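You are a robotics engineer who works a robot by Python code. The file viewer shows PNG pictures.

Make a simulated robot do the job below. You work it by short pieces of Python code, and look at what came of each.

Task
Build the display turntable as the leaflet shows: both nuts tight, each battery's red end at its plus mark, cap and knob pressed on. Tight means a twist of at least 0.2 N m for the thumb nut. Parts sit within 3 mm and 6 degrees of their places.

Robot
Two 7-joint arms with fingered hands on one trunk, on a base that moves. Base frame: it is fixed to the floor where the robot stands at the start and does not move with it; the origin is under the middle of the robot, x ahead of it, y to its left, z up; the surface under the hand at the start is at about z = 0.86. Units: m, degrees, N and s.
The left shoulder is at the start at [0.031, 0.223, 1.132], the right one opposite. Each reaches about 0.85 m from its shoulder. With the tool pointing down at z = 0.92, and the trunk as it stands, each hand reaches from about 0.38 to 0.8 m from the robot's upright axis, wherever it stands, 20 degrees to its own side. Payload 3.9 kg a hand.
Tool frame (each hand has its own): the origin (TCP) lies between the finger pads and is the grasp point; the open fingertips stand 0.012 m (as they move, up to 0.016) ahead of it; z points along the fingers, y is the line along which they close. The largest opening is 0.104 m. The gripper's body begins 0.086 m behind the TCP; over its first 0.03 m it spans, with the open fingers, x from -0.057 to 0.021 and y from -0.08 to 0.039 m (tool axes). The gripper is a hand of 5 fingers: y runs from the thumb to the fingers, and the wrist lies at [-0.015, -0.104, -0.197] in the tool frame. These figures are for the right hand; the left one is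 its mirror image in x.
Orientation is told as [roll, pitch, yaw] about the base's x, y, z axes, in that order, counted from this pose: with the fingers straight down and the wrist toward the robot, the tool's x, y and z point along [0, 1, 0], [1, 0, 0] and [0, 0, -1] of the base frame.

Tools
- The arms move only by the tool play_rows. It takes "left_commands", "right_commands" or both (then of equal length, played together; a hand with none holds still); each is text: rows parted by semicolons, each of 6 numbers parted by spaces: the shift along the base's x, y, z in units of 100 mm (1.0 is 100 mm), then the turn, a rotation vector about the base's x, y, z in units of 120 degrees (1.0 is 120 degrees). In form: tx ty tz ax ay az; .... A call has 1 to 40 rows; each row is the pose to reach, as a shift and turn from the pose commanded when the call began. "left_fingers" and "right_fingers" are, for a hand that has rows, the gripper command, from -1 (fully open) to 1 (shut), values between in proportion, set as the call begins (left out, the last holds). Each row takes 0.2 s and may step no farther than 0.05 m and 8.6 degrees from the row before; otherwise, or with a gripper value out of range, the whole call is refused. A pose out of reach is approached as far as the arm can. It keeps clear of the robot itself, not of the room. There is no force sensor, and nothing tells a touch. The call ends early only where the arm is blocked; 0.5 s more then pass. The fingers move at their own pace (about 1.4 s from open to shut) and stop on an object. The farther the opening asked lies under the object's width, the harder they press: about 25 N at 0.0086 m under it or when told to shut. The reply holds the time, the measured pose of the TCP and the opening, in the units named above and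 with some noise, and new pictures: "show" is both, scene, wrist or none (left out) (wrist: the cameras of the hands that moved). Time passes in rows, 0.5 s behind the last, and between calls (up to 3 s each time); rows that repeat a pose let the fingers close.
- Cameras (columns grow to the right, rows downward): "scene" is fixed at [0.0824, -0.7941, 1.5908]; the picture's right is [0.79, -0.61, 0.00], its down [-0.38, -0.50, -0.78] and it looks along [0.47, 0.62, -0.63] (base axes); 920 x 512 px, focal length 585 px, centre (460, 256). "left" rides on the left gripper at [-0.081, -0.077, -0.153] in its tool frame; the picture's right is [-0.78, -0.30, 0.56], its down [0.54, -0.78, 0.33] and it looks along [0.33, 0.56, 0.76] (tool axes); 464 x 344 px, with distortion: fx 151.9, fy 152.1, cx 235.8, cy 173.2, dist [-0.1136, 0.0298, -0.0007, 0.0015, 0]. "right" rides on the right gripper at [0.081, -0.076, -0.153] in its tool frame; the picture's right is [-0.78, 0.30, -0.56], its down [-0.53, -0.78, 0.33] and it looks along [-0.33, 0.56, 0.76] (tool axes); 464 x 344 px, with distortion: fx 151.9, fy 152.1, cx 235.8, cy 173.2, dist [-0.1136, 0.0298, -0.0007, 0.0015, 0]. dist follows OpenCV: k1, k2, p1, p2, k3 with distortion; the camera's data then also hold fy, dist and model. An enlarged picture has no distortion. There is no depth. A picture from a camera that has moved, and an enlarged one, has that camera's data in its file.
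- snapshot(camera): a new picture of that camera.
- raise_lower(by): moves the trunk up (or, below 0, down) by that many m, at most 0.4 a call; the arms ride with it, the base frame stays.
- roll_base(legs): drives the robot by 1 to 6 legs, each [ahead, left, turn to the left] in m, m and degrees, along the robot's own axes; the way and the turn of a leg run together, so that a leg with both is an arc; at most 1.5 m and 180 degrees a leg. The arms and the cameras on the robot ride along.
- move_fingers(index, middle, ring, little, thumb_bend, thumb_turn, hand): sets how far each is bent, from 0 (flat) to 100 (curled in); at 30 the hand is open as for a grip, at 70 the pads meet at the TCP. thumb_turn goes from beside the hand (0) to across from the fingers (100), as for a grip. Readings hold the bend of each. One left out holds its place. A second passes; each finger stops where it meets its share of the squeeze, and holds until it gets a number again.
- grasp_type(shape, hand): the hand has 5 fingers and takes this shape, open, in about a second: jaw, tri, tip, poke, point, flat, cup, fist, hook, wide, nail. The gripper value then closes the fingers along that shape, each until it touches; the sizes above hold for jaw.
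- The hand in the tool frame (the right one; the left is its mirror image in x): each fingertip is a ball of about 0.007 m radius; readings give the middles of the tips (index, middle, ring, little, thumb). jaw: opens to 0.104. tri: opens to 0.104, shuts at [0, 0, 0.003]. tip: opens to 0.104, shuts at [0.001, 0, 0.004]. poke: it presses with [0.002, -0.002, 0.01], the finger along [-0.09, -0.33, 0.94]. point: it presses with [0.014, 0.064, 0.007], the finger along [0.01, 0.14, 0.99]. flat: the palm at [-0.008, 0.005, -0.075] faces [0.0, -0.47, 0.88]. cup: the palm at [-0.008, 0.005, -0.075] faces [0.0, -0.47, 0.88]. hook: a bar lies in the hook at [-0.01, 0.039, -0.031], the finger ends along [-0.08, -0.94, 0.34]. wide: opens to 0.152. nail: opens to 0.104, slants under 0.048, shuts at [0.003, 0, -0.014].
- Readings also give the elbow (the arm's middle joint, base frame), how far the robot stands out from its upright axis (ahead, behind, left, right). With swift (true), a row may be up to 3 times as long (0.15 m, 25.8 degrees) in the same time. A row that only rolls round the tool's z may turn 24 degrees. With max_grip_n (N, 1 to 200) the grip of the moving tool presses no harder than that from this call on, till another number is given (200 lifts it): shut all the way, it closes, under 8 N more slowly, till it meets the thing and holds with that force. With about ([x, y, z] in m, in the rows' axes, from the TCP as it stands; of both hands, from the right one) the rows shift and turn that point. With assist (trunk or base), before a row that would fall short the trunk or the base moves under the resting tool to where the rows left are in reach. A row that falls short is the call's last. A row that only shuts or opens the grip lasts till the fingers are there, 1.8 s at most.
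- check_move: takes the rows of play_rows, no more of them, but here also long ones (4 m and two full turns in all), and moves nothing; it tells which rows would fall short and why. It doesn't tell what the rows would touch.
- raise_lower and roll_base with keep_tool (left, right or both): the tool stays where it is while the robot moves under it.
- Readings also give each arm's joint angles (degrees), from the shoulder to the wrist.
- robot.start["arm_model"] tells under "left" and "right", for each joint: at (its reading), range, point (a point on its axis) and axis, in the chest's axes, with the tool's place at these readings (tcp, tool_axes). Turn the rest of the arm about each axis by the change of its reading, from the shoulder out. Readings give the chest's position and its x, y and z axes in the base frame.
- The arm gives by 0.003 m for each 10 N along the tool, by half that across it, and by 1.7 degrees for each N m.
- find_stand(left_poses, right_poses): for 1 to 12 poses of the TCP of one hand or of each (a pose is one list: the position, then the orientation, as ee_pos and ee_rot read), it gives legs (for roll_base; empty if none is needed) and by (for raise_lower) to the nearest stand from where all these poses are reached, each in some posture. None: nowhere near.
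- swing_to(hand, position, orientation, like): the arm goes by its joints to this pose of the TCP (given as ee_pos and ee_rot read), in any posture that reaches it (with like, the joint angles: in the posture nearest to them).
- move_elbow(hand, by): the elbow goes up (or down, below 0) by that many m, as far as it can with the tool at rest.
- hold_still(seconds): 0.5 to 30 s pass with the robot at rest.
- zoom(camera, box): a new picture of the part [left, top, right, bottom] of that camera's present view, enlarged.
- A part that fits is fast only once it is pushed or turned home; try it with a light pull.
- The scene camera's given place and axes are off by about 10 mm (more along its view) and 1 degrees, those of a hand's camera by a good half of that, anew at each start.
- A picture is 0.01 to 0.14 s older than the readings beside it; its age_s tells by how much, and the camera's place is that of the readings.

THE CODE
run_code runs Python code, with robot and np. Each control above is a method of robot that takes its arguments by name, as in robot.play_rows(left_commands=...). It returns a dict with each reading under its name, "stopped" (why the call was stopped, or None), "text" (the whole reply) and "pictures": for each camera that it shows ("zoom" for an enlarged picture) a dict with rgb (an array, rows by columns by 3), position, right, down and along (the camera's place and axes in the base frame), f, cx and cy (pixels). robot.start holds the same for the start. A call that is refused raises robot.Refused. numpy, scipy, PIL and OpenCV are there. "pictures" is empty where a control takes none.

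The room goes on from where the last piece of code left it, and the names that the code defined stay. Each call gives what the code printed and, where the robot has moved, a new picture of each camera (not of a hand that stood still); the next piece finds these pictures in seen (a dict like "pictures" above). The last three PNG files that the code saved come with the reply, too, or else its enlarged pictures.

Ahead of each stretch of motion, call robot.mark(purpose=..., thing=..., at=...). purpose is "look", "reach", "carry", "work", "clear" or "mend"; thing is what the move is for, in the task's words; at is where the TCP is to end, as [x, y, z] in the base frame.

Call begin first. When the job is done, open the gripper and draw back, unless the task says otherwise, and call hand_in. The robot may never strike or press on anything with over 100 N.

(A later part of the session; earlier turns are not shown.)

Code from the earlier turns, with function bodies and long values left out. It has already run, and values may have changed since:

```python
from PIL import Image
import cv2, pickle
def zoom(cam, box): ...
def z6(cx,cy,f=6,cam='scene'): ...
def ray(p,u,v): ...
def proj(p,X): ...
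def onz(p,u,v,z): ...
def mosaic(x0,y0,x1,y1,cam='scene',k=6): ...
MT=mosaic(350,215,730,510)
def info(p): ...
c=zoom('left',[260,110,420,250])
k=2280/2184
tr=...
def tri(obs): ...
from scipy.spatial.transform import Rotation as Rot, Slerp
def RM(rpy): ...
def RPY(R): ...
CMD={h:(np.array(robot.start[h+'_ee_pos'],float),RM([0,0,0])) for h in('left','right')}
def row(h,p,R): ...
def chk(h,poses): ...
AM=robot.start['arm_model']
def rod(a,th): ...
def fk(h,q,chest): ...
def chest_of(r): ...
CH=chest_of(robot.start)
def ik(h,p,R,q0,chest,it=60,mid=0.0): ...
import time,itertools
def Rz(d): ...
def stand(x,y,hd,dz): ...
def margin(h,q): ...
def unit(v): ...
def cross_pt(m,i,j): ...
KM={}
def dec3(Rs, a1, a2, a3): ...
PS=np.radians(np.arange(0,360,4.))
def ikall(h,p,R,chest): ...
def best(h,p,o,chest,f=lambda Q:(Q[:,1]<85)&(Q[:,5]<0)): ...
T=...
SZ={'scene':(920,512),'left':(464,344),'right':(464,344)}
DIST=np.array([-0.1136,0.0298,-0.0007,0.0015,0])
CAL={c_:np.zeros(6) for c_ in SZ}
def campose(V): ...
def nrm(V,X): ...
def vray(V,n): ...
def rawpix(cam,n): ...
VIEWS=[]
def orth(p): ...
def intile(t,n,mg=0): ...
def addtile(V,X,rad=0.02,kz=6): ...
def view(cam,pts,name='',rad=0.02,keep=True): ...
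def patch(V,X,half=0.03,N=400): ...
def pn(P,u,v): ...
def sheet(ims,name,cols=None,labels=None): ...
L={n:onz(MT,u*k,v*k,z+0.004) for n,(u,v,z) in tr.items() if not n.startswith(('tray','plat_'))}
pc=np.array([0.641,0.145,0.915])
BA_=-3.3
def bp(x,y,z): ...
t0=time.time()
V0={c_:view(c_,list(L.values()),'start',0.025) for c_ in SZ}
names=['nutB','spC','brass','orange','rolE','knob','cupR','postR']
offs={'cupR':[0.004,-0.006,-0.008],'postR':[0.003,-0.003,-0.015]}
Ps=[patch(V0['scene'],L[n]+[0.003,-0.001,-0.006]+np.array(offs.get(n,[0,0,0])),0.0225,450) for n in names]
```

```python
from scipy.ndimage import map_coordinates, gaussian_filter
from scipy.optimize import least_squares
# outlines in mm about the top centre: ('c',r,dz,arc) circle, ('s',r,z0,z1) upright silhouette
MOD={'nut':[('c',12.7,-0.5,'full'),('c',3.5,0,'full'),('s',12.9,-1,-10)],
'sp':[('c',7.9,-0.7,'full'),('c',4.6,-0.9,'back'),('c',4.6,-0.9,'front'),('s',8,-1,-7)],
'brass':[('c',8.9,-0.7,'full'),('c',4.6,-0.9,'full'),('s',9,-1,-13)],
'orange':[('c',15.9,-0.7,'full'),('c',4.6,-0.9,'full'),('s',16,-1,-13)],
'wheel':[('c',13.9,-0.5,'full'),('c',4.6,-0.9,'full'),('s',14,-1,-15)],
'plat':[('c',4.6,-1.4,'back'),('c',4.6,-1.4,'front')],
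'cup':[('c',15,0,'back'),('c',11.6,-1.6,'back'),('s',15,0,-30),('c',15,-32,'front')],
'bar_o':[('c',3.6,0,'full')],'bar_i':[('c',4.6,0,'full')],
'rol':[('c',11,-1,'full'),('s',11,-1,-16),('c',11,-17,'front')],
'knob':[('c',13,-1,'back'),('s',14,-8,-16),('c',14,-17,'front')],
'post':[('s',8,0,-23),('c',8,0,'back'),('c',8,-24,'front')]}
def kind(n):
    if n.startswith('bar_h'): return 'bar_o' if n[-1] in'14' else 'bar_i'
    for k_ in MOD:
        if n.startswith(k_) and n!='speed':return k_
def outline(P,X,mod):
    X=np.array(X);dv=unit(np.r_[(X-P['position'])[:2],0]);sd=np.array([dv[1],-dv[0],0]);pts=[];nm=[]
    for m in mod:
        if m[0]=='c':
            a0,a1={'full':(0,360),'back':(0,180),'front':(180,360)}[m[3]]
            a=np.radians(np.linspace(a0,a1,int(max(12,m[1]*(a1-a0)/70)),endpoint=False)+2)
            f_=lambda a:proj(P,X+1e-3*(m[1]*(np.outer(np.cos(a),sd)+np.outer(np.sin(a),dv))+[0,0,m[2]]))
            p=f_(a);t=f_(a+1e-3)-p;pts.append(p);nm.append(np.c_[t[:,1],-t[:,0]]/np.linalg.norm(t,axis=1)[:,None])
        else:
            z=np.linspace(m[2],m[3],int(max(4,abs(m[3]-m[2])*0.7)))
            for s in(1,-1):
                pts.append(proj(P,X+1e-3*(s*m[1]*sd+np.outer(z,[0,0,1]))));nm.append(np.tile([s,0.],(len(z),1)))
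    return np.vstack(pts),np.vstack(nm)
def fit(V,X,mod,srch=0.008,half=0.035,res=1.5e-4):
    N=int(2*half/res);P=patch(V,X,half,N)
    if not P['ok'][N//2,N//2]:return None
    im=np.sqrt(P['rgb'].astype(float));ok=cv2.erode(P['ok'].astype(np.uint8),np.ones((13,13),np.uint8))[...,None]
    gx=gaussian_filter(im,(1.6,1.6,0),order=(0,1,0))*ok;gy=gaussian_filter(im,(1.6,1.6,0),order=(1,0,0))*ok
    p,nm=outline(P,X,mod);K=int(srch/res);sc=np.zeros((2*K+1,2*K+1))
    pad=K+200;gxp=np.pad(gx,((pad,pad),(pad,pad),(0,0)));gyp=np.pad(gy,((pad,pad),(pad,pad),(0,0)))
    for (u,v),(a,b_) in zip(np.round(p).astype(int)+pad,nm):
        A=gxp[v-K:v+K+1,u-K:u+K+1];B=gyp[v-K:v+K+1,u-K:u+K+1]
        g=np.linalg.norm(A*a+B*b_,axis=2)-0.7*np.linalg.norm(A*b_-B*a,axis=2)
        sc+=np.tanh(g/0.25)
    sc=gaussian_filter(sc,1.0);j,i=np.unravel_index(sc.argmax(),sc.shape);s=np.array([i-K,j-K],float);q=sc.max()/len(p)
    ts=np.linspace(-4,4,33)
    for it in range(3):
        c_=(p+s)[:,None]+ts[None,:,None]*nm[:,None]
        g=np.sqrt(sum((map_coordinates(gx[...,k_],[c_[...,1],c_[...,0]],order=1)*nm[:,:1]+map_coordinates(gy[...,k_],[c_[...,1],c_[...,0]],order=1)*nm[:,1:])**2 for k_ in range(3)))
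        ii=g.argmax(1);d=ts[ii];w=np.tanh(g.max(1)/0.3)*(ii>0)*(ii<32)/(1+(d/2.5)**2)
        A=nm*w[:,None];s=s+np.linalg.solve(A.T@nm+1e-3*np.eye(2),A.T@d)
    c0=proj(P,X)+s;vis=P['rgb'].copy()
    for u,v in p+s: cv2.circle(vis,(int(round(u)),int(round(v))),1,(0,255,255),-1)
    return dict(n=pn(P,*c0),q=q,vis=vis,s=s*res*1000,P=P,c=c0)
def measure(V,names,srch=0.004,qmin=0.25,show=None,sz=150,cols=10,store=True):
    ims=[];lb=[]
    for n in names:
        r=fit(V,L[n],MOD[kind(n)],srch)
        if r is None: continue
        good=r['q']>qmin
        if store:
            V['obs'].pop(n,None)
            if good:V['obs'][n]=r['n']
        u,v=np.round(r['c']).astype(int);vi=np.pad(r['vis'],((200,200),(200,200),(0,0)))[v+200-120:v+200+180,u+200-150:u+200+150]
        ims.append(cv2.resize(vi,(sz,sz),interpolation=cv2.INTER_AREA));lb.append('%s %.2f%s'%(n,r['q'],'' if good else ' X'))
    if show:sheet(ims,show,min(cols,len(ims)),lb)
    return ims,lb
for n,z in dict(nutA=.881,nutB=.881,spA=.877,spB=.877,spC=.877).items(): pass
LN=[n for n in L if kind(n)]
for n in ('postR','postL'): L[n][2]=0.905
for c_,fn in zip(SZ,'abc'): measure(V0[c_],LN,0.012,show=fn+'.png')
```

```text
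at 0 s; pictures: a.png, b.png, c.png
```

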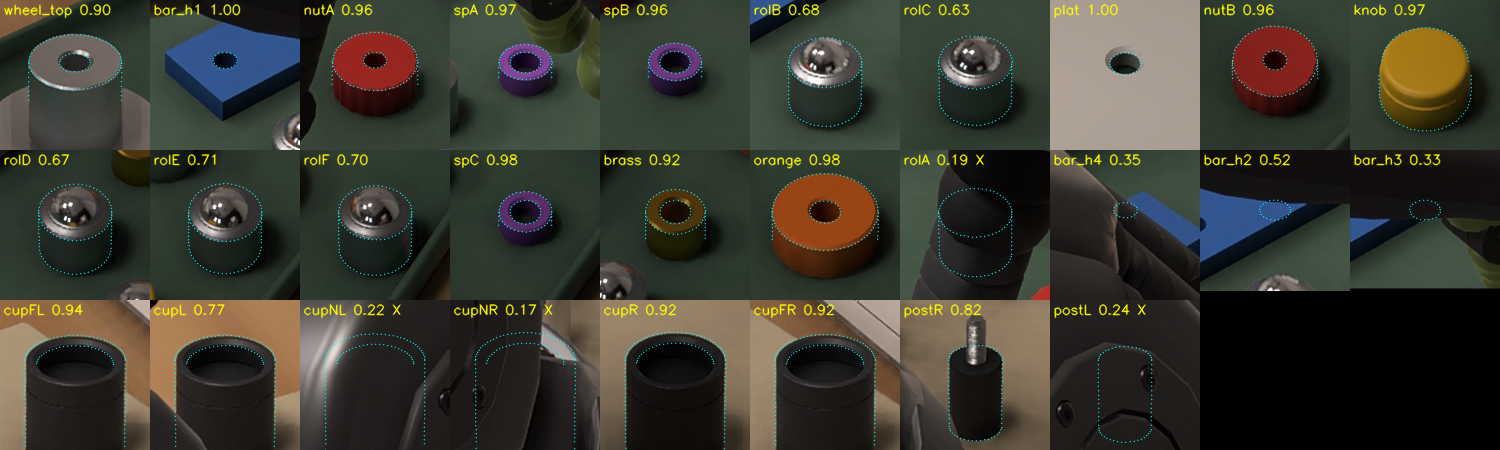

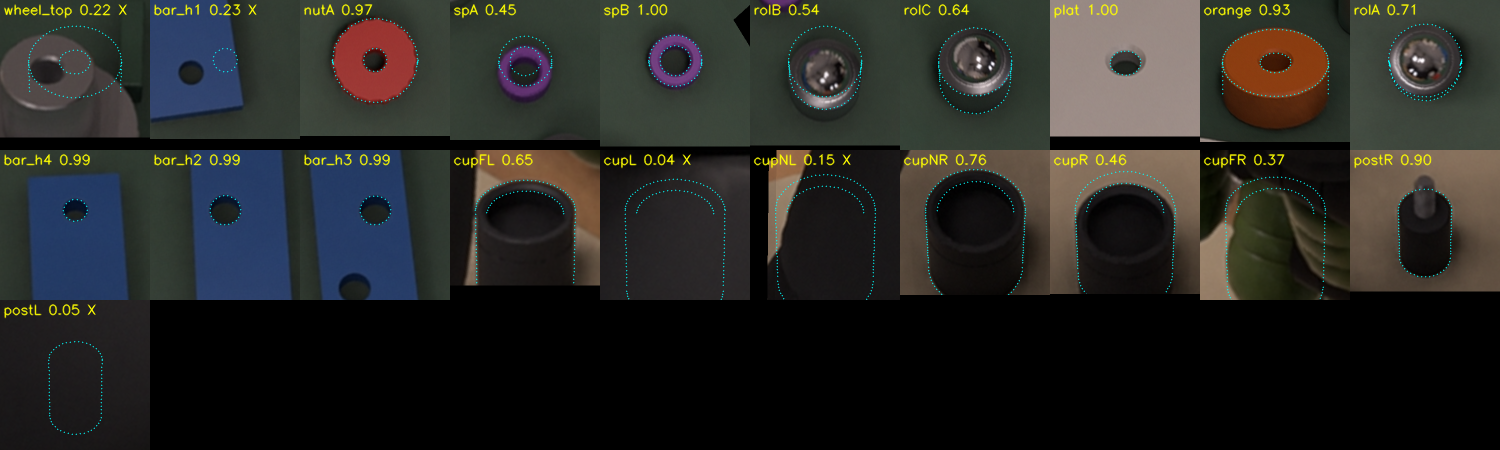

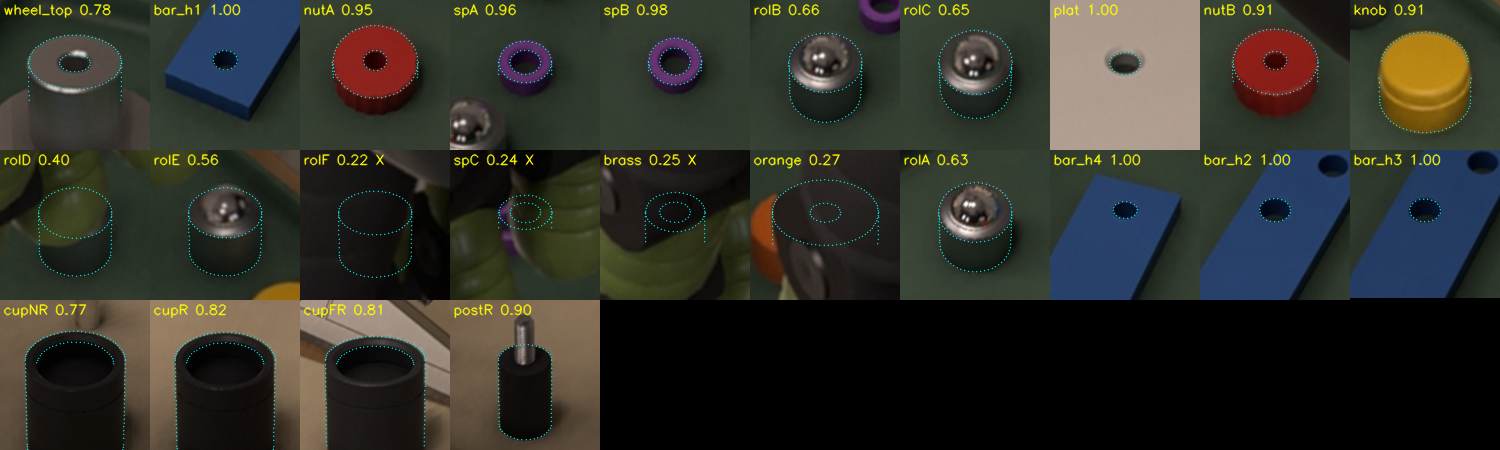

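```python
QM={'rol':0.55,'cup':0.7,'post':0.7,'wheel':0.7,'bar_o':0.85,'bar_i':0.85,'plat':0.85}
def measure(V,names,srch=0.004,show=None,sz=120,cols=12,store=True,only_good=True):
    ims=[];lb=[]
    for n in names:
        r=fit(V,L[n],MOD[kind(n)],srch)
        if r is None: continue
        good=r['q']>QM.get(kind(n),0.75)
        if store:
            V['obs'].pop(n,None)
            if good:V['obs'][n]=r['n']
        if only_good and not good: continue
        u,v=np.round(r['c']).astype(int);vi=np.pad(r['vis'],((200,200),(200,200),(0,0)))[v+200-120:v+200+180,u+200-150:u+200+150]
        ims.append(cv2.resize(vi,(sz,sz),interpolation=cv2.INTER_AREA));lb.append('%s %.2f%s'%(n,r['q'],'' if good else ' X'))
    if show and ims:sheet(ims,show,min(cols,len(ims)),lb)
    return ims,lb
HT={'nut':11.5,'sp':8,'brass':14,'orange':14,'rol':17,'knob':17.5}
ZP={'tray':0.866,'cup':0.912}
SIGV=np.r_[[0.0004]*3,[np.radians(0.1)]*3]
LFIX={}
def BA(verbose=True):
    global COV
    names=sorted({n for V in VIEWS for n in V['obs']});cams=list(SZ);hv=[V for V in VIEWS if V['cam']!='scene' and V['obs']]
    x0=np.r_[np.concatenate([CAL[c_] for c_ in cams]),np.concatenate([V['d'] for V in hv]),np.concatenate([L[n] for n in names]),ZP['tray'],ZP['cup']]
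    o1=18;o2=o1+6*len(hv);ix={n:i for i,n in enumerate(names)}
    dat=[(V,np.array([ix[n] for n in V['obs']]),np.array([unit(np.r_[V['obs'][n],1]) for n in V['obs']]),np.array([2.0 if (kind(n) in('rol','knob') or kind(n) is None) else 1.0 for n in V['obs']])) for V in VIEWS if V['obs']]
    sc={'scene':np.r_[.01,.01,.015,[np.radians(1)]*3],'left':np.r_[[.005]*3,[np.radians(.6)]*3]};sc['right']=sc['left']
    def setx(x):
        for i,c_ in enumerate(cams):CAL[c_]=x[6*i:6*i+6].copy()
        for i,V in enumerate(hv):V['d']=x[o1+6*i:o1+6*i+6].copy()
        return x[o2:-2].reshape(-1,3)
    def errs(Xs):
        out=[]
        for V,ii,d,w in dat:
            C,Rr=campose(V);Y=(Xs[ii]-C)@Rr;out.append(np.cross(Y,d))
        return out
    def res(x):
        Xs=setx(x);r=[]
        for e,(V,ii,d,w) in zip(errs(Xs),dat):
            e=e/(0.00025*w[:,None]);m=(e*e).sum(1,keepdims=True);r.append((e/(1+m/9)**0.35).ravel())
        r+=[CAL[c_]/sc[c_] for c_ in cams]+[V['d']/SIGV for V in hv]
        pr=[(x[-2]-0.865)/0.01,(x[-1]-0.912)/0.02]
        for n in names:
            k_=kind(n)
            if k_ in HT and '@' not in n: pr.append((Xs[ix[n],2]-x[-2]-HT[k_]/1000)/0.0007)
            elif k_=='cup': pr.append((Xs[ix[n],2]-x[-1])/0.0002)
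            elif k_=='post': pr.append((Xs[ix[n],2]-x[-1]+0.008)/0.0007)
        r.append(pr);r.append((x[o2:-2]-x0[o2:-2])/0.05)
        return np.concatenate(r)
    s=least_squares(res,x0,x_scale=0.001,max_nfev=40);Xs=setx(s.x);ZP['tray'],ZP['cup']=s.x[-2:]
    sd=np.sqrt(np.diag(np.linalg.inv(s.jac.T@s.jac)))
    for n in names:L[n]=Xs[ix[n]].copy()
    COV={n:sd[o2+3*ix[n]:o2+3*ix[n]+3]*1000 for n in names}
    if verbose:
        for i,c_ in enumerate(cams):print(c_,np.round(CAL[c_][:3]*1000,1),np.round(np.degrees(CAL[c_][3:]),2),'sd',np.round(sd[6*i:6*i+3]*1000,1))
        for e,(V,ii,d,w) in list(zip(errs(Xs),dat))[-(99 if verbose is True else verbose):]:
            e=np.linalg.norm(e,axis=1)*1000
            print(V['cam'],V['name'],len(e),'med %.2f'%np.median(e),{names[i]:round(float(x),1) for i,x in zip(ii,e) if x>0.8},np.round(V['d'][:3]*1000,1),np.round(np.degrees(V['d'][3:]),2))
        print({k_:round(float(v),4) for k_,v in ZP.items()})
for c_ in SZ: measure(V0[c_],LN,0.012)
BA(False)
for c_ in SZ: measure(V0[c_],LN,0.005)
BA()
for n in LN: print(n,np.round(L[n],4),np.round(COV.get(n,0),1))
```

```text
scene [-4.7 -0.7  3.6] [-0.32 -0.43 -0.75] sd [5.2 4.1 9.3]
left [ 1.6 -2.7 -0.1] [ 0.13 -0.37 -0.43] sd [3.6 3.4 3.2]
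right [-1.9 -0.1 -0.3] [-0.56 -0.32  0.22] sd [3.2 3.3 3.2]
scene start 21 med 0.05 {} [0. 0. 0.] [0. 0. 0.]
left start 17 med 0.10 {} [ 0. -0. -0.] [ 0.   -0.01 -0.01]
right start 19 med 0.06 {} [-0. -0. -0.] [-0.02 -0.01  0.01]
{'tray': 0.8668, 'cup': 0.9169}
wheel_top [ 0.7021 -0.111   0.9073] [5.3 4.2 4.6]
bar_h1 [ 0.5078 -0.1146  0.8741] [3.9 3.7 4.7]
nutA [ 0.4537 -0.144   0.878 ] [3.7 3.5 4.7]
spA [ 0.5398 -0.1694  0.8744] [4.1 3.6 4.7]
spB [ 0.4518 -0.1902  0.8743] [3.7 3.4 4.7]
rolB [ 0.5054 -0.1645  0.8843] [3.9 3.5 4.7]
rolC [ 0.4699 -0.2473  0.8843] [3.7 3.4 4.7]
plat [ 0.625  -0.3239  0.8742] [4.7 3.9 4.8]
nutB [ 0.4542 -0.5063  0.878 ] [3.9 4.7 4.7]
knob [ 0.517  -0.5064  0.8842] [4.2 4.8 4.7]
rolD [ 0.5826 -0.484   0.8838] [4.6 4.8 4.7]
rolE [ 0.5614 -0.5201  0.8842] [4.5 5.  4.7]
rolF [ 0.6728 -0.5333  0.8838] [5.5 5.3 4.7]
spC [ 0.6203 -0.5238  0.8748] [4.9 5.2 4.7]
brass [ 0.6204 -0.4842  0.8808] [4.9 4.8 4.7]
orange [ 0.6773 -0.4865  0.8804] [5.3 5.  4.7]
rolA [ 0.4595 -0.0846  0.8839] [3.8 3.8 4.7]
bar_h4 [ 0.6228 -0.102   0.8741] [4.7 4.  4.8]
bar_h2 [ 0.5498 -0.1058  0.874 ] [4.2 3.8 4.8]
bar_h3 [ 0.5745 -0.1117  0.8741] [4.3 3.8 4.8]
cupFL [0.7166 0.1958 0.9169] [6.2 6.5 4.5]
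cupL [0.6201 0.2439 0.9169] [5.6 6.8 4.5]
cupNL [0.5427 0.1944 0.915 ] 0
cupNR [0.5375 0.0773 0.917 ] [4.4 5.  4.5]
cupR [0.6333 0.0293 0.917 ] [5.  4.8 4.5]
cupFR [0.7229 0.0882 0.917 ] [5.9 5.6 4.5]
postR [0.5852 0.077  0.9084] [4.7 5.1 4.5]
postL [0.5945 0.2078 0.905 ] 0
at 0 s; pictures: none, as the robot has not moved
```

```python
TT={'rolF':([.673,-.533,.88],[0,30]),'orange':([.677,-.487,.875],[0,45]),'nutB':([.454,-.506,.875],[0,60]),'bat2':([.44,-.43,.88],[0]),'bat1':([.445,-.34,.88],[0]),'spB':([.452,-.19,.874],[30,55]),'spBup':([.452,-.19,.95],[30,55]),'rolA':([.46,-.085,.88],[30,60]),'rolC':([.47,-.247,.88],[30,60]),'bar':([.565,-.108,.875],[96]),'cupFL':([.717,.196,.96],[30]),'cupL':([.62,.244,.96],[30]),'pin':([.628,.137,1.0],[30]),'batL':([.47,.22,.9],[0]),'batLup':([.47,.22,.95],[0]),'knob':([.46,.03,.91],[30]),'postL':([.59,.193,.93],[-30,110]),'postR':([.585,.077,.93],[-30,110])}
out=[]
for x,y,hd,dz in itertools.product([0,0.02,0.04],[-0.03,0,0.03,0.06],[15,20,25,30],[0,0.06,0.12]):
    ch=stand(x,y,hd,dz);ms={n:min(best('right',p,[0,0,yw],ch)[0] for yw in ys) for n,(p,ys) in TT.items()}
    out.append((min(ms.values()),(x,y,hd,dz),sorted(ms.items(),key=lambda t:t[1])[:4]))
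out.sort(key=lambda t:-t[0])
for o in out[:8]:print(o[0],o[1],[(n,float(m)) for n,m in o[2]])
Xp=np.array([0.59,0.135,0.91])
sheet([patch(V0[c_],Xp,0.06,400) for c_ in SZ],'a.png')
```

```text
4.2 (0, -0.03, 25, 0.06) [('spBup', 4.2), ('cupFL', 8.4), ('spB', 9.0), ('orange', 9.5)]
4.0 (0.02, -0.03, 25, 0.12) [('spBup', 4.0), ('orange', 10.4), ('spB', 12.1), ('rolF', 13.2)]
3.6 (0.02, 0, 20, 0) [('spBup', 3.6), ('spB', 5.0), ('rolA', 5.8), ('bat1', 8.0)]
3.5 (0, -0.03, 25, 0) [('spBup', 3.5), ('spB', 4.9), ('bat1', 6.3), ('rolA', 7.2)]
3.5 (0.04, 0, 15, 0.06) [('spBup', 3.5), ('orange', 7.2), ('spB', 8.4), ('rolA', 9.4)]
3.3 (0.02, -0.03, 20, 0.06) [('spBup', 3.3), ('cupFL', 5.4), ('spB', 8.2), ('bat1', 8.6)]
3.2 (0.04, -0.03, 20, 0.12) [('spBup', 3.2), ('spB', 11.3), ('bat1', 11.9), ('rolA', 13.6)]
2.8 (0.04, 0, 15, 0) [('spBup', 2.8), ('spB', 4.2), ('rolA', 5.6), ('bat1', 6.7)]
at 0 s; pictures: a.png
```

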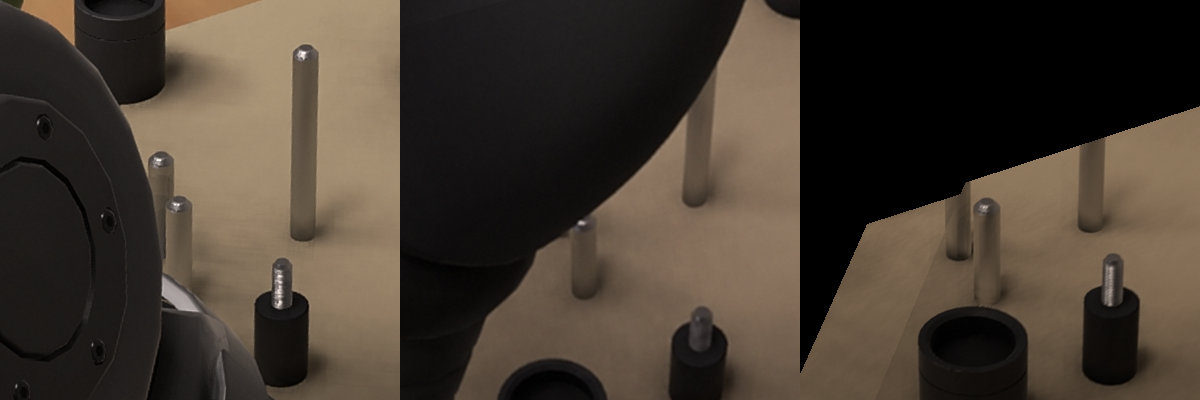

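```python
TT={'rolF':([.673,-.533,.88],[0]),'orange':([.677,-.487,.875],[0]),'spC':([.62,-.524,.874],[-10]),'nutB':([.454,-.506,.875],[0]),'bat2':([.44,-.43,.88],[0]),'bat1':([.445,-.34,.88],[0]),'bat1up':([.445,-.34,.92],[0]),'spB':([.452,-.19,.874],[115]),'spBup':([.46,-.19,.93],[115]),'rolA':([.46,-.085,.88],[90]),'rolC':([.47,-.247,.88],[90]),'nutA':([.454,-.144,.875],[120]),'bar':([.565,-.108,.875],[96]),'bar2':([.588,.135,.93],[6]),'cupFL':([.717,.196,.96],[30]),'cupL':([.62,.244,.96],[30]),'pin':([.628,.137,1.0],[30]),'batL':([.47,.22,.9],[0]),'batLup':([.47,.22,.95],[0]),'knob':([.46,.03,.91],[80]),'postL':([.59,.193,.93],[-20,110]),'postR':([.585,.077,.93],[-20,110]),'mid':([.58,-.15,.98],[45])}
out=[]
for x,y,hd,dz in itertools.product([0,0.02,0.04,0.06],[-0.03,0,0.03,0.06],[10,15,20,25],[0,0.05,0.1]):
    ch=stand(x,y,hd,dz);ms={n:min(best('right',p,[0,0,yw],ch)[0] for yw in ys) for n,(p,ys) in TT.items()}
    out.append((min(ms.values()),(x,y,hd,dz),sorted(ms.items(),key=lambda t:t[1])[:5]))
out.sort(key=lambda t:-t[0])
for o in out[:8]:print(o[0],o[1],[(n,float(m)) for n,m in o[2]])
ch=stand(*out[0][1])
for n,(p,ys) in TT.items():
    for yw in ys: print(n,yw,*best('right',p,[0,0,yw],ch))
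```

```text
16.0 (0.04, 0.06, 20, 0.1) [('rolF', 16.0), ('bat1up', 16.6), ('bat1', 20.2), ('knob', 22.2), ('rolA', 28.2)]
16.0 (0.04, 0.06, 25, 0.1) [('bat1up', 16.0), ('knob', 18.6), ('rolF', 19.2), ('bat1', 19.6), ('rolA', 25.3)]
15.5 (0.02, 0.06, 25, 0.05) [('bat1up', 15.5), ('rolF', 17.2), ('bat1', 17.8), ('knob', 19.3), ('rolA', 25.3)]
15.3 (0, 0.03, 20, 0.05) [('bat1up', 15.3), ('rolF', 16.7), ('bat1', 17.6), ('cupFL', 18.6), ('postL', 23.1)]
15.3 (0.02, 0.03, 20, 0.1) [('bat1up', 15.3), ('bat1', 18.9), ('rolF', 19.6), ('cupFL', 26.4), ('knob', 27.6)]
15.2 (0.04, 0.06, 10, 0) [('bat1up', 15.2), ('bat1', 16.2), ('rolF', 17.0), ('postL', 23.9), ('batL', 24.5)]
15.2 (0.06, 0.06, 10, 0.1) [('rolF', 15.2), ('bat1up', 16.6), ('bat1', 20.2), ('batLup', 23.5), ('batL', 23.6)]
15.1 (0.06, 0.06, 15, 0.1) [('bat1up', 15.1), ('bat1', 18.7), ('rolF', 20.9), ('knob', 22.1), ('batLup', 26.2)]
rolF 0 16.0 [ 29.  71. -20.  36.  96. -47. -35.] [ 0.31 -0.4   1.14]
orange 0 31.0 [ 17.  72. -13.  51.  88. -43. -20.] [ 0.29 -0.41  1.13]
spC -10 43.1 [-19.  71.  21.  63.  78. -42.  -4.] [ 0.23 -0.44  1.13]
nutB 0 39.7 [-26.  35.  65.  92.  61. -73. -29.] [ 0.1  -0.37  1.01]
bat2 0 34.2 [-29.  28.  62. 110.  56. -74. -17.] [ 0.06 -0.34  0.99]
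bat1 0 20.2 [-45.  36.  48. 124.  49. -60.  12.] [ 0.04 -0.39  1.06]
bat1up 0 16.6 [-46.  38.  54. 127.  53. -65.  13.] [ 0.05 -0.4   1.07]
spB 115 41.1 [  0.  80. -17. 103. 114. -69. -92.] [ 0.27 -0.43  1.17]
spBup 115 38.4 [ -6.  83.  -3. 106. 117. -75. -88.] [ 0.27 -0.44  1.19]
rolA 90 28.2 [ 49.  80. -72. 116. 101. -42. -50.] [ 0.31 -0.42  1.19]
rolC 90 39.4 [-27.  64.  25. 101. 102. -75. -77.] [ 0.2  -0.43  1.11]
nutA 120 39.5 [ 39.  79. -57. 104. 114. -66. -89.] [ 0.3  -0.42  1.17]
bar 96 52.6 [ 47.  67. -57.  88. 109. -62. -70.] [ 0.35 -0.38  1.14]
bar2 6 40.5 [  91.   31. -104.  101.   45.  -75.   95.] [ 0.47 -0.18  1.21]
cupFL 30 41.1 [  94.   20. -105.   61.   72.  -46.   43.] [ 0.47 -0.12  1.23]
cupL 30 42.6 [ 86.  20. -92.  80.  52. -63.  60.] [ 0.47 -0.11  1.19]
pin 30 48.3 [ 93.  38. -95.  96.  58. -62.  57.] [ 0.46 -0.22  1.23]
batL 0 31.1 [  95.    8. -116.  102.   52.  -83.  124.] [ 0.46 -0.05  1.23]
batLup 0 30.5 [ 104.    8. -117.  105.   60.  -82.  124.] [ 0.46 -0.05  1.28]
knob 80 22.2 [  92.   64. -113.  122.   74.  -33.    1.] [ 0.39 -0.35  1.22]
postL -20 31.2 [  98.   10. -116.   82.   63.  -82.  119.] [ 0.46 -0.06  1.25]
postL 110 42.7 [ 85.  25. -94.  63. 119. -59. -63.] [ 0.47 -0.14  1.18]
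postR -20 30.2 [  97.   31. -113.  103.   53.  -85.  120.] [ 0.47 -0.18  1.24]
postR 110 50.3 [ 79.  43. -85.  78. 114. -64. -65.] [ 0.45 -0.25  1.17]
mid 45 32.8 [ 21.  83. -22. 111.  83. -51.  -1.] [ 0.29 -0.43  1.19]
at 0 s; pictures: none, as the robot has not moved
```

```python
ST=dict(robot.start)
def upd(r,resync=()):
    global CH
    for k_,v in r.items():
        if k_ not in('pictures','text'):ST[k_]=v
    CH=chest_of(ST)
    for h in resync: CMD[h]=(np.array(ST[h+'_ee_pos'],float),RM(ST[h+'_ee_rot']))
    if r.get('stopped'):print('STOPPED',r['stopped'])
    return r
def brief(h='right'):
    print(h,'t',ST['time_s'],'pos',ST[h+'_ee_pos'],'rot',ST[h+'_ee_rot'],'err',np.round((np.array(ST[h+'_ee_pos'])-CMD[h][0])*1000,1),'w',ST[h+'_gripper_width'],'q',np.round(ST[h+'_joint angles']).astype(int).tolist())
robot.mark(purpose='reach',thing='first spacer',at=[0.54,-0.169,0.875])
r=upd(robot.roll_base(legs=[[0.036,0.032,20]]),('left','right'));print(r['text'])
V1={c_:view(c_,[L[n] for n in L],'rolled',0.02) for c_ in('left','right')}
r=upd(robot.raise_lower(by=0.08),('left','right'));print(r['text'])
```

```text
time_s: 1.6
left_ee_pos: [0.5121, 0.1824, 1.106]
left_ee_rot: [0.1, -0.1, 20.2]
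left_gripper_width: 0.1038
left_shape: jaw
left_bend: [30.0, 30.0, 30.0, 30.0, 30.0, 97.0]
left_fingertips: [[-0.0058, 0.0581, 0.0022], [0.0113, 0.0594, 0.0045], [0.0287, 0.0606, 0.0003], [0.0425, 0.0574, -0.019], [0.0, -0.059, 0.0023]]
left_joint angles: [105.5, 11.3, -72.7, 91.6, 64.7, -101.5, 73.9]
left_elbow: [0.266, 0.4113, 1.1989]
right_ee_pos: [0.4895, -0.1694, 1.0858]
right_ee_rot: [0.2, 0.1, 20.2]
right_gripper_width: 0.1035
right_shape: jaw
right_bend: [30.0, 30.0, 30.0, 30.0, 30.0, 97.0]
right_fingertips: [[0.0064, 0.0582, 0.0031], [-0.0108, 0.059, 0.0043], [-0.0276, 0.0583, 0.0009], [-0.043, 0.0575, -0.0189], [0.0004, -0.0587, 0.002]]
right_joint angles: [26.8, 116.3, -3.2, 129.3, 99.7, -59.9, 39.4]
right_elbow: [0.2006, -0.449, 1.273]
trunk travel left (down, up): [-0.25, 0.141]
robot x, y, heading: [0.0289, 0.0364, 20.2]
stands out: [0.578, 0.394, 0.331, 0.6]
chest position: [0.0227, 0.031, 1.1342]
chest axes: [[0.9361, 0.3442, -0.0729], [-0.3449, 0.9386, 0.0025], [0.0693, 0.0228, 0.9973]]
time_s: 3.3
left_ee_pos: [0.5116, 0.1834, 1.1852]
left_ee_rot: [0.1, 0.2, 20.2]
left_gripper_width: 0.1038
left_shape: jaw
left_bend: [30.0, 30.0, 30.0, 30.0, 30.0, 97.0]
left_fingertips: [[-0.0058, 0.0581, 0.0022], [0.0113, 0.0594, 0.0045], [0.0287, 0.0606, 0.0003], [0.0425, 0.0574, -0.019], [0.0, -0.059, 0.0023]]
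left_joint angles: [87.7, 4.0, -54.1, 88.4, 44.7, -113.2, 61.4]
left_elbow: [0.2723, 0.3687, 1.2083]
right_ee_pos: [0.4909, -0.1691, 1.1641]
right_ee_rot: [0.1, 0.2, 20.2]
right_gripper_width: 0.1035
right_shape: jaw
right_bend: [30.0, 30.0, 30.0, 30.0, 30.0, 97.0]
right_fingertips: [[0.0064, 0.0582, 0.0031], [-0.0108, 0.059, 0.0043], [-0.0276, 0.0583, 0.0009], [-0.043, 0.0575, -0.0189], [0.0004, -0.0587, 0.002]]
right_joint angles: [15.9, 110.2, 5.7, 127.1, 95.3, -65.2, 40.9]
right_elbow: [0.2169, -0.4575, 1.3308]
trunk travel left (down, up): [-0.33, 0.061]
robot x, y, heading: [0.029, 0.0365, 20.2]
stands out: [0.579, 0.349, 0.296, 0.611]
chest position: [0.0077, 0.0274, 1.2154]
chest axes: [[0.9385, 0.3448, -0.0159], [-0.3448, 0.9387, 0.002], [0.0157, 0.0036, 0.9999]]
at 3 s; pictures: scene, right, left, 121_zoom.png, 122_zoom.png, 123_zoom.png
```

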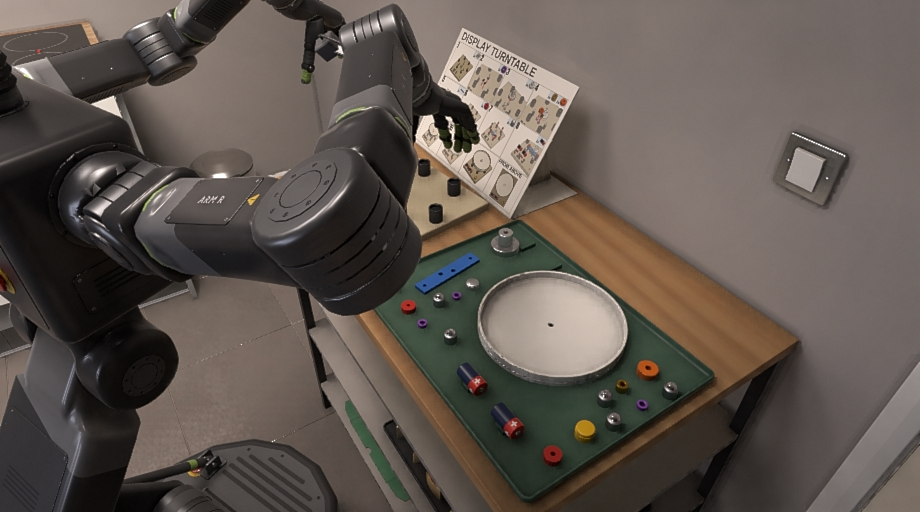

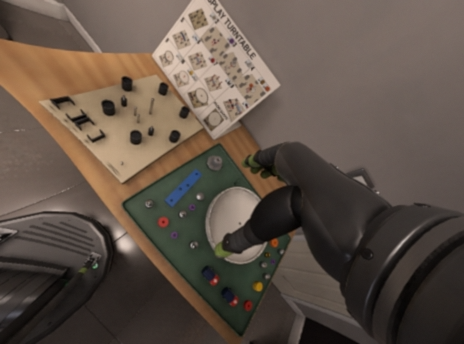

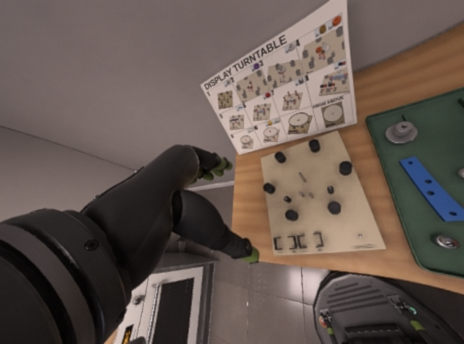

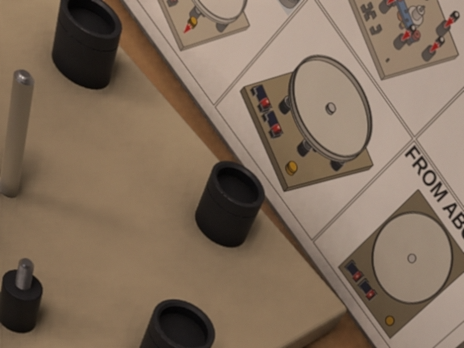

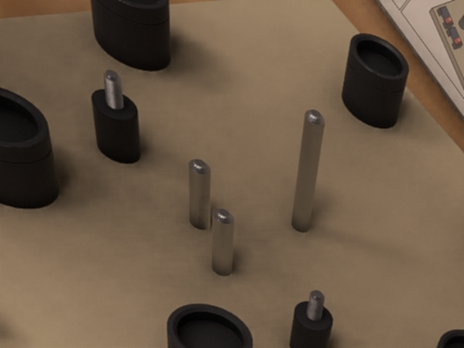

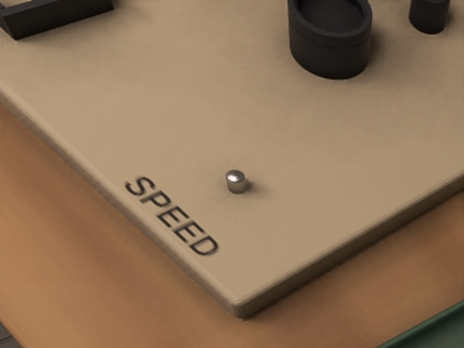

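```python
L['batH1']=np.array([0.47,0.215,0.895]);L['batH2']=np.array([0.468,0.15,0.895])
V2={c_:view(c_,[L[n] for n in L],'raised',0.02) for c_ in('left','right')}
V2['scene']=view('scene',[L[n] for n in('cap','bar_h2','bar_h3','bar_h4','rolA','bar_h1','spA','spB','nutA','rolB')],'raised')
for V in list(V1.values())+list(V2.values()): measure(V,LN,0.008)
BA(False)
for V in VIEWS: measure(V,LN,0.003)
BA()
def ortho(V,x0,x1,y0,y1,z,res=0.0003):
    xs=np.arange(x1,x0,-res);ys=np.arange(y1,y0,-res);Y,X=np.meshgrid(ys,xs);n=nrm(V,np.stack([X,Y,0*X+z],-1))
    out=np.zeros(X.shape+(3,),np.uint8);bs=np.zeros(X.shape)
    for t in V['tiles']:
        g=intile(t,n);m=g>bs
        if m.any():
            im=cv2.remap(t['rgb'],(t['cx']-.5+t['f']*n[...,0]).astype(np.float32),(t['cy']-.5+t['f']*n[...,1]).astype(np.float32),cv2.INTER_CUBIC);out[m]=im[m];bs[m]=g[m]
    return out
for x in np.arange(0.44,0.78,0.08):
    for y in np.arange(0.01,0.28,0.08): addtile(V2['left'],[x,y,0.885],0.03)
Image.fromarray(ortho(V2['left'],0.41,0.78,-0.02,0.30,ZP['cup']-0.032,0.0004)).save('a.png')
```

```text
scene [-0.6  0.5 -3.7] [-0.29 -0.42 -0.86] sd [3.9 3.3 4.3]
left [ 1.8 -5.3  0.4] [ 0.07 -0.46 -0.5 ] sd [2.6 2.5 2.7]
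right [1.  0.4 1.3] [-0.43 -0.24  0.16] sd [2.6 2.4 2.6]
scene start 21 med 0.11 {} [0. 0. 0.] [0. 0. 0.]
left start 17 med 0.10 {} [-0.  -0.2 -0.2] [ 0.05  0.   -0.07]
right start 19 med 0.05 {} [-0.1  0.1 -0.1] [-0.03 -0.06  0.01]
left rolled 11 med 0.06 {} [-0.3  0.2  0. ] [-0.06 -0.04  0.05]
right rolled 26 med 0.07 {} [-0.  -0.5  0. ] [ 0.05  0.02 -0.01]
left raised 13 med 0.06 {} [ 0.3 -0.   0.2] [0.01 0.03 0.01]
right raised 27 med 0.08 {} [0.1 0.4 0.1] [-0.03  0.04  0.  ]
scene raised 9 med 0.05 {} [0. 0. 0.] [0. 0. 0.]
{'tray': 0.8643, 'cup': 0.9139}
at 3 s; pictures: a.png
```

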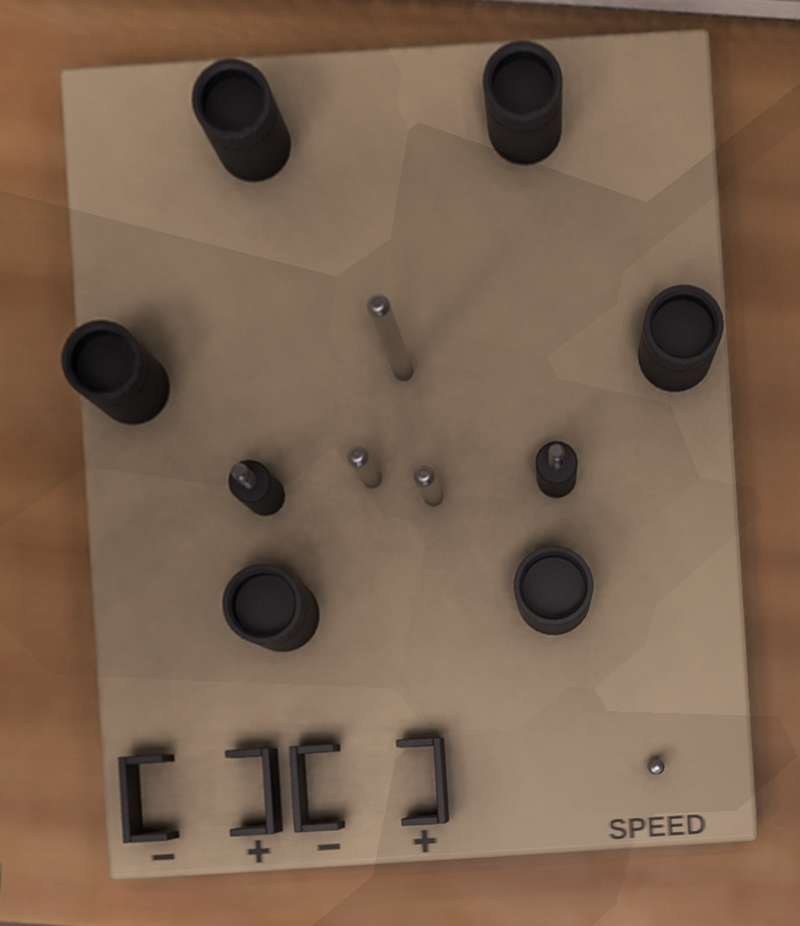

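```python
MOD['pin']=[('s',4,-2,-30),('c',4,-1.8,'back'),('c',2.4,0,'full')]
MOD['speed']=[('s',3,-1,-8),('c',3,-1,'back'),('c',2,0,'full')]
MOD['stud']=[('s',3,-1.2,-12),('c',3,-1.2,'back'),('c',1.9,0,'full')]
def kind(n):
    if n.startswith('bar_h'): return 'bar_o' if n[5] in'14' else 'bar_i'
    for k_ in MOD:
        if n.startswith(k_):return k_
zb=ZP['cup']-0.032
L['pin']=np.array([0.632,0.1388,zb+0.067]);L['pinL']=np.array([0.5888,0.1512,zb+0.034]);L['pinR']=np.array([0.582,0.1268,zb+0.034]);L['speed']=np.array([0.4728,0.0372,zb+0.01])
L['studL']=L['postL']+[0,0,0.0155];L['studR']=L['postR']+[0,0,0.0155]
nn=['pin','pinL','pinR','speed','studL','studR']
ims=[]
for V in (V1['right'],V1['left'],V0['scene']):
    for n in nn:
        P=patch(V,L[n]-[0,0,0.006],0.016,200)
        if kind(n):
            for u,v in outline(P,L[n],MOD[kind(n)])[0]: cv2.circle(P['rgb'],(int(round(u)),int(round(v))),0,(0,255,255),-1)
        ims.append(P)
sheet(ims,'a.png',6)
X=onz(c,174,141,0.88);X=np.array([0.58,-0.152,0.875])
Ps=[patch(V2['scene'],X,0.025,400),patch(V0['scene'],L['wheel_top']-[0,0,0.022],0.035,400),patch(V2['scene'],L['bar_h1'],0.025,400),patch(V2['right'],X,0.025,400)]
sheet(Ps,'b.png',4,['el %.1f'%np.degrees(np.arcsin(-P['along'][2])) for P in Ps])
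for n in LN: print(n,np.round(L[n],4),end='; ')
```

```text
wheel_top [ 0.7074 -0.1118  0.9051]; bar_h1 [ 0.5112 -0.116   0.8716]; nutA [ 0.4566 -0.1459  0.8756]; spA [ 0.5436 -0.1712  0.8718]; spB [ 0.4548 -0.1923  0.8717]; rolB [ 0.5087 -0.1665  0.882 ]; rolC [ 0.4732 -0.2499  0.882 ]; plat [ 0.63   -0.3269  0.8717]; nutB [ 0.4577 -0.5112  0.8754]; knob [ 0.5211 -0.5113  0.8818]; rolD [ 0.5867 -0.4891  0.8819]; rolE [ 0.5658 -0.5251  0.8819]; rolF [ 0.6778 -0.5386  0.8819]; spC [ 0.6259 -0.5285  0.8719]; brass [ 0.6259 -0.4883  0.8776]; orange [ 0.6831 -0.4909  0.8779]; rolA [ 0.4622 -0.086   0.8817]; bar_h4 [ 0.6271 -0.103   0.8716]; bar_h2 [ 0.5535 -0.107   0.8716]; bar_h3 [ 0.5785 -0.1129  0.8716]; cupFL [0.7222 0.1987 0.9139]; cupL [0.6251 0.2471 0.9139]; cupNL [0.5344 0.187  0.9139]; cupNR [0.5411 0.0786 0.9139]; cupR [0.6382 0.0302 0.9139]; cupFR [0.7289 0.0902 0.9139]; postR [0.5891 0.0776 0.9058]; postL [0.5945 0.2078 0.905 ];
at 3 s; pictures: a.png, b.png
```

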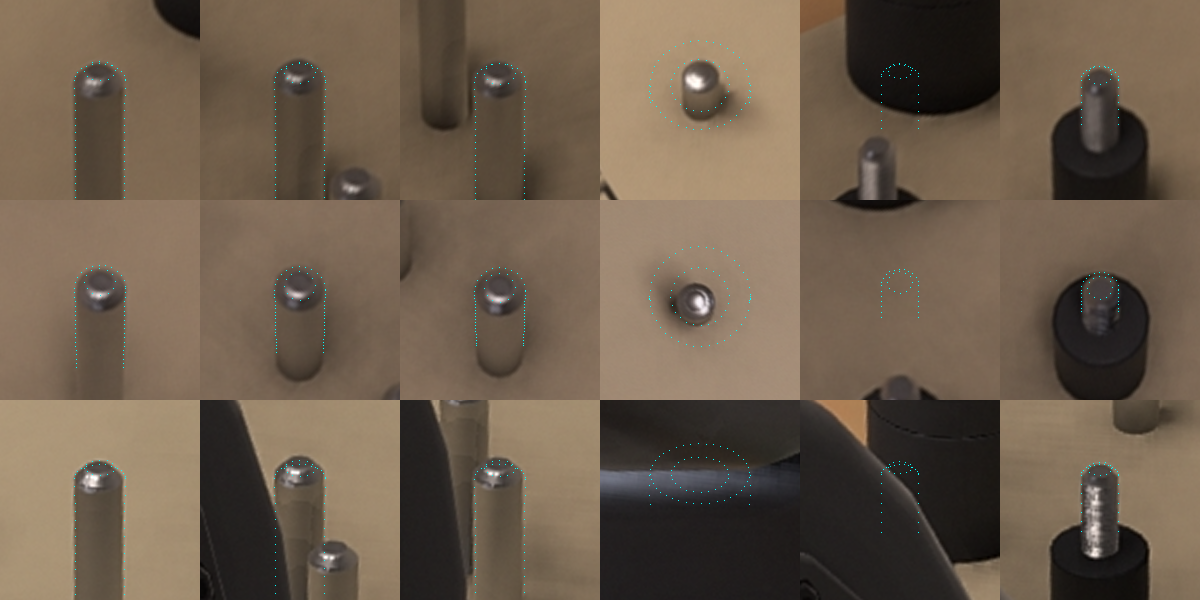

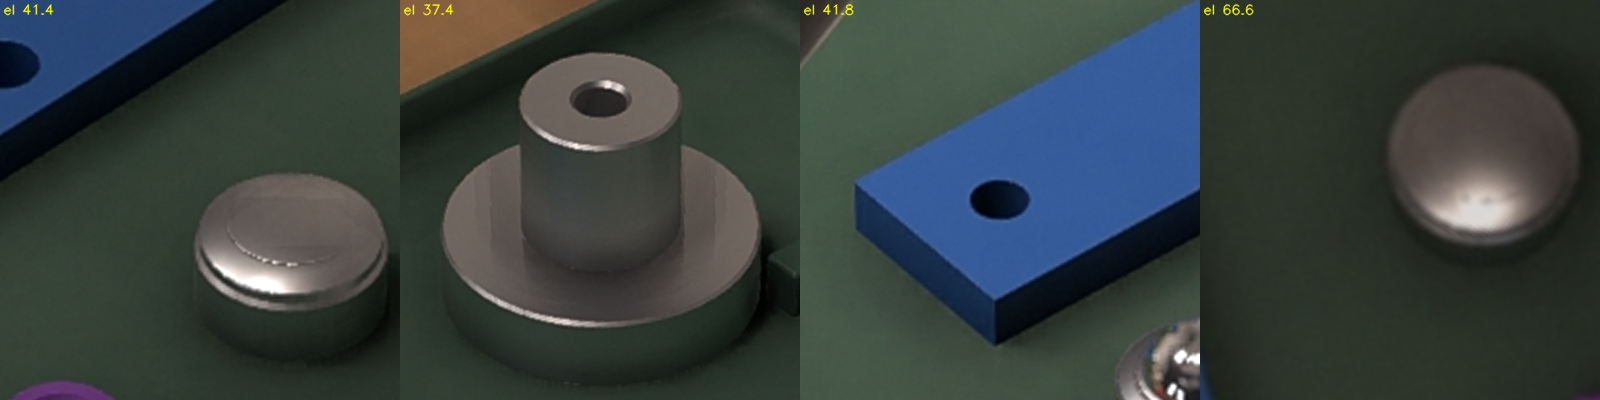

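```python
def kind(n):
    if n.startswith('bar_h'): return 'bar_o' if n[5] in'14' else 'bar_i'
    for k_ in sorted(MOD,key=len,reverse=True):
        if n.startswith(k_):return k_
MOD['pin']=[('s',3.95,-2,-20),('c',3.95,-1.8,'back'),('c',2.0,0,'full')]
MOD['cap']=[('s',12,0,-8),('c',12,0,'front'),('c',11.4,1.5,'back'),('c',12,-9.5,'front')]
QM.update(pin=0.6,stud=0.6,speed=0.6,cap=0.55)
L['postL']=np.array([0.5824,0.1944,0.9058]);L['studL']=L['postL']+[0,0,0.0155];L['cap']=np.array([0.584,-0.163,0.874])
LN=[n for n in L if kind(n)]
for V in VIEWS: measure(V,['cap'],0.012);measure(V,nn+['postL'],0.002)
BA(False)
for V in VIEWS: measure(V,['cap']+nn+['postL'],0.002)
BA()
for n in nn+['postL','cap']: print(n,np.round(L[n],4),sum(n in V['obs'] for V in VIEWS),end='; ')
def mkpath(h,wps,v=0.04,w=7.5,vend=0.008,blend=0.04,n=None,acc=0.014):
    P=[CMD[h][0]]+[np.array(p,float) for p,o in wps];Rs=[CMD[h][1]]+[RM(o) if np.ndim(o)==1 else o for p,o in wps]
    Rr=Rot.from_matrix(np.array(Rs));ang=(Rr[1:]*Rr[:-1].inv()).magnitude()*180/np.pi
    d=np.maximum(np.maximum(np.linalg.norm(np.diff(P,axis=0),axis=1),ang/w*v),1e-6);s=np.r_[0,np.cumsum(d)]
    sl=Slerp(s,Rr);P=np.array(P);lin=lambda t:np.array([np.interp(t,s,P[:,i]) for i in range(3)])
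    def at(t):
        for i in range(1,len(s)-1):
            b_=min(blend,d[i-1]/2,d[i]/2)
            if abs(t-s[i])<b_:
                u=(t-s[i]+b_)/(2*b_);return (1-u)**2*lin(s[i]-b_)+2*u*(1-u)*P[i]+u*u*lin(s[i]+b_)
        return lin(t)
    ts=[];t=0;sp=0
    while t<s[-1]-1e-9:
        sp=min(v,sp+acc,max(vend,np.sqrt(vend**2+1.2*acc*max(s[-1]-t-vend,0))-acc/3));t+=sp;ts.append(t)
    ts=np.array(ts)*s[-1]/ts[-1]
    if n: ts=np.interp(np.linspace(0,1,n+1)[1:],np.linspace(0,1,len(ts)+1),np.r_[0,ts])
    return [(at(t),sl(min(t,s[-1])).as_matrix()) for t in ts]
def rows(h,ps): return ';'.join(row(h,p,Rr) for p,Rr in ps)
def check(h,ps):
    t=robot.check_move(**{h+'_commands':rows(h,ps)})['text'];return t.split('\n')[0]
def play(hp,**kw):
    r=robot.play_rows(**{h+'_commands':rows(h,ps) for h,ps in hp.items()},**kw)
    upd(r)
    for h,ps in hp.items():
        CMD[h]=(np.array(ps[-1][0]),np.array(ps[-1][1]))
    if r.get('stopped') or 'short' in r['text']: print(r['text'].split('left_ee_pos')[0][:600])
    return r
def tiny(): Image.fromarray(np.zeros((2,2,3),np.uint8)).save('none.png')
pl=mkpath('left',[([0.53,0.40,1.09],[0,0,-18]),([0.54,0.455,0.97],[0,0,-35])]);print(len(pl),check('left',pl))
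pr=mkpath('right',[([0.5436,-0.1712,0.95],[0,0,95])]);print(len(pr),check('right',pr))
print(check('right',[(np.array(p),RM(o)) for p,o in [([0.5436,-0.1712,0.95],[0,0,95]),([0.5436,-0.1712,0.87],[0,0,95]),([0.5436,-0.1712,0.96],[0,0,95]),([0.632,0.139,0.98],[0,0,80])]]))
print(best('right',[0.5436,-0.1712,0.95],[0,0,95],CH),best('left',[0.54,0.455,0.97],[0,0,-35],CH))
tiny()
```

```text
scene [-0.5  0.8 -3.8] [-0.28 -0.41 -0.87] sd [3.8 3.2 4.2]
left [ 1.8 -5.5  0.5] [ 0.1  -0.47 -0.51] sd [2.6 2.4 2.7]
right [1.3 0.3 1.5] [-0.44 -0.24  0.17] sd [2.5 2.4 2.6]
scene start 25 med 0.09 {} [0. 0. 0.] [0. 0. 0.]
left start 20 med 0.09 {} [-0.  -0.2 -0.2] [ 0.04  0.   -0.06]
right start 23 med 0.05 {} [-0.1  0.1 -0.1] [-0.03 -0.07  0.01]
left rolled 16 med 0.06 {} [-0.3  0.2  0. ] [-0.05 -0.04  0.05]
right rolled 33 med 0.07 {} [-0.  -0.5  0. ] [ 0.05  0.02 -0.01]
left raised 18 med 0.08 {} [0.4 0.  0.1] [ 0.01  0.03 -0.  ]
right raised 34 med 0.08 {} [0.1 0.3 0.1] [-0.03  0.04  0.  ]
scene raised 10 med 0.06 {} [0. 0. 0.] [0. 0. 0.]
{'tray': 0.8641, 'cup': 0.9138}
pin [0.6322 0.1387 0.9489] 5; pinL [0.5893 0.1514 0.9167] 3; pinR [0.5818 0.1263 0.917 ] 2; speed [0.4739 0.0382 0.8922] 6; studL [0.5824 0.194  0.9208] 4; studR [0.5895 0.0775 0.9206] 7; postL [0.5824 0.1941 0.9059] 4; cap [ 0.5858 -0.1638  0.8731] 5; 13 every row is in reach
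14 every row is in reach
every row is in reach
(np.float64(45.9), array([ 65.,  77., -71.,  93., 118., -67., -68.]), array([ 0.31, -0.43,  1.18])) (np.float64(38.6), array([ 77.,  36., -70.,  59.,  97., -63., -39.]), array([0.16, 0.51, 1.15]))
at 3 s; pictures: scene
```

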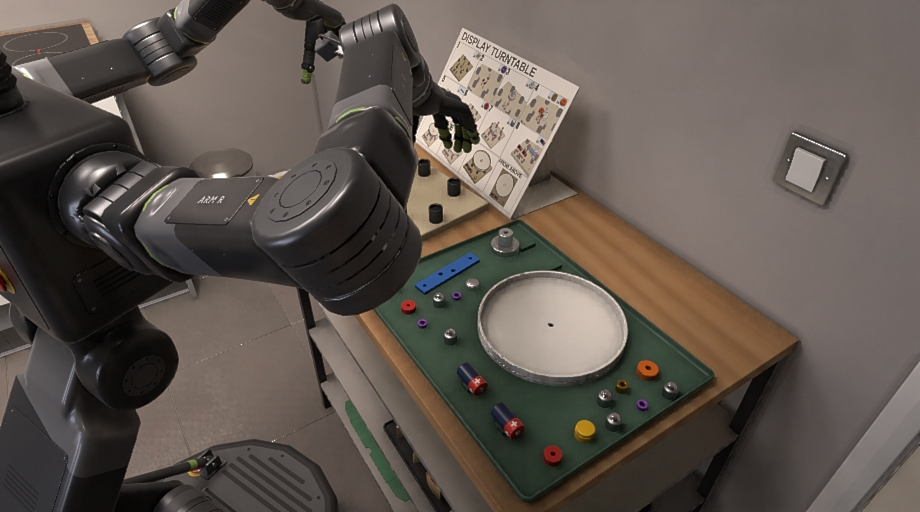

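```python
def gv(w): return float(np.clip(1-2*w/0.104,-1,1))
robot.mark(purpose='reach',thing='first spacer',at=[0.5436,-0.1712,0.872])
upd(robot.grasp_type(shape='tip',hand='right'));print(ST['right_fingertips'],ST['right_bend'])
pl=mkpath('left',[([0.53,0.40,1.09],[0,0,-18]),([0.54,0.455,0.97],[0,0,-35])],n=14)
pr=mkpath('right',[([0.5436,-0.1712,0.925],[0,0,95])],n=14)
r=play({'left':pl,'right':pr},right_fingers=gv(0.03))
brief('left');brief();print(ST['right_fingertips'],ST['right_bend'],ST['right_elbow'],ST['chest position'])
```

```text
[[0.0007, 0.0573, 0.0026], [-0.009, -0.0032, -0.0466], [-0.0251, -0.0072, -0.0501], [-0.0369, -0.0085, -0.057], [0.0004, -0.0587, 0.002]] [31.0, 92.0, 92.0, 93.0, 33.0, 97.0]
left t 8.3 pos [0.5391, 0.4546, 0.9715] rot [0.0, 0.0, -34.9] err [-0.9 -0.4  1.5] w 0.1038 q [67, 31, -48, 59, 80, -74, -39]
right t 8.3 pos [0.5437, -0.1714, 0.9281] rot [0.1, -0.1, 95.0] err [ 0.1 -0.2  3.1] w 0.0299 q [29, 66, -25, 92, 103, -79, -64]
[[-0.0001, 0.0224, 0.0043], [-0.0093, -0.0043, -0.0461], [-0.0252, -0.0073, -0.0554], [-0.0353, -0.0085, -0.0616], [0.0007, -0.023, 0.0024]] [58.0, 93.0, 95.0, 96.0, 59.0, 100.0] [0.3003, -0.4171, 1.1017] [0.0085, 0.0285, 1.2176]
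at 8 s; pictures: scene, right, left
```

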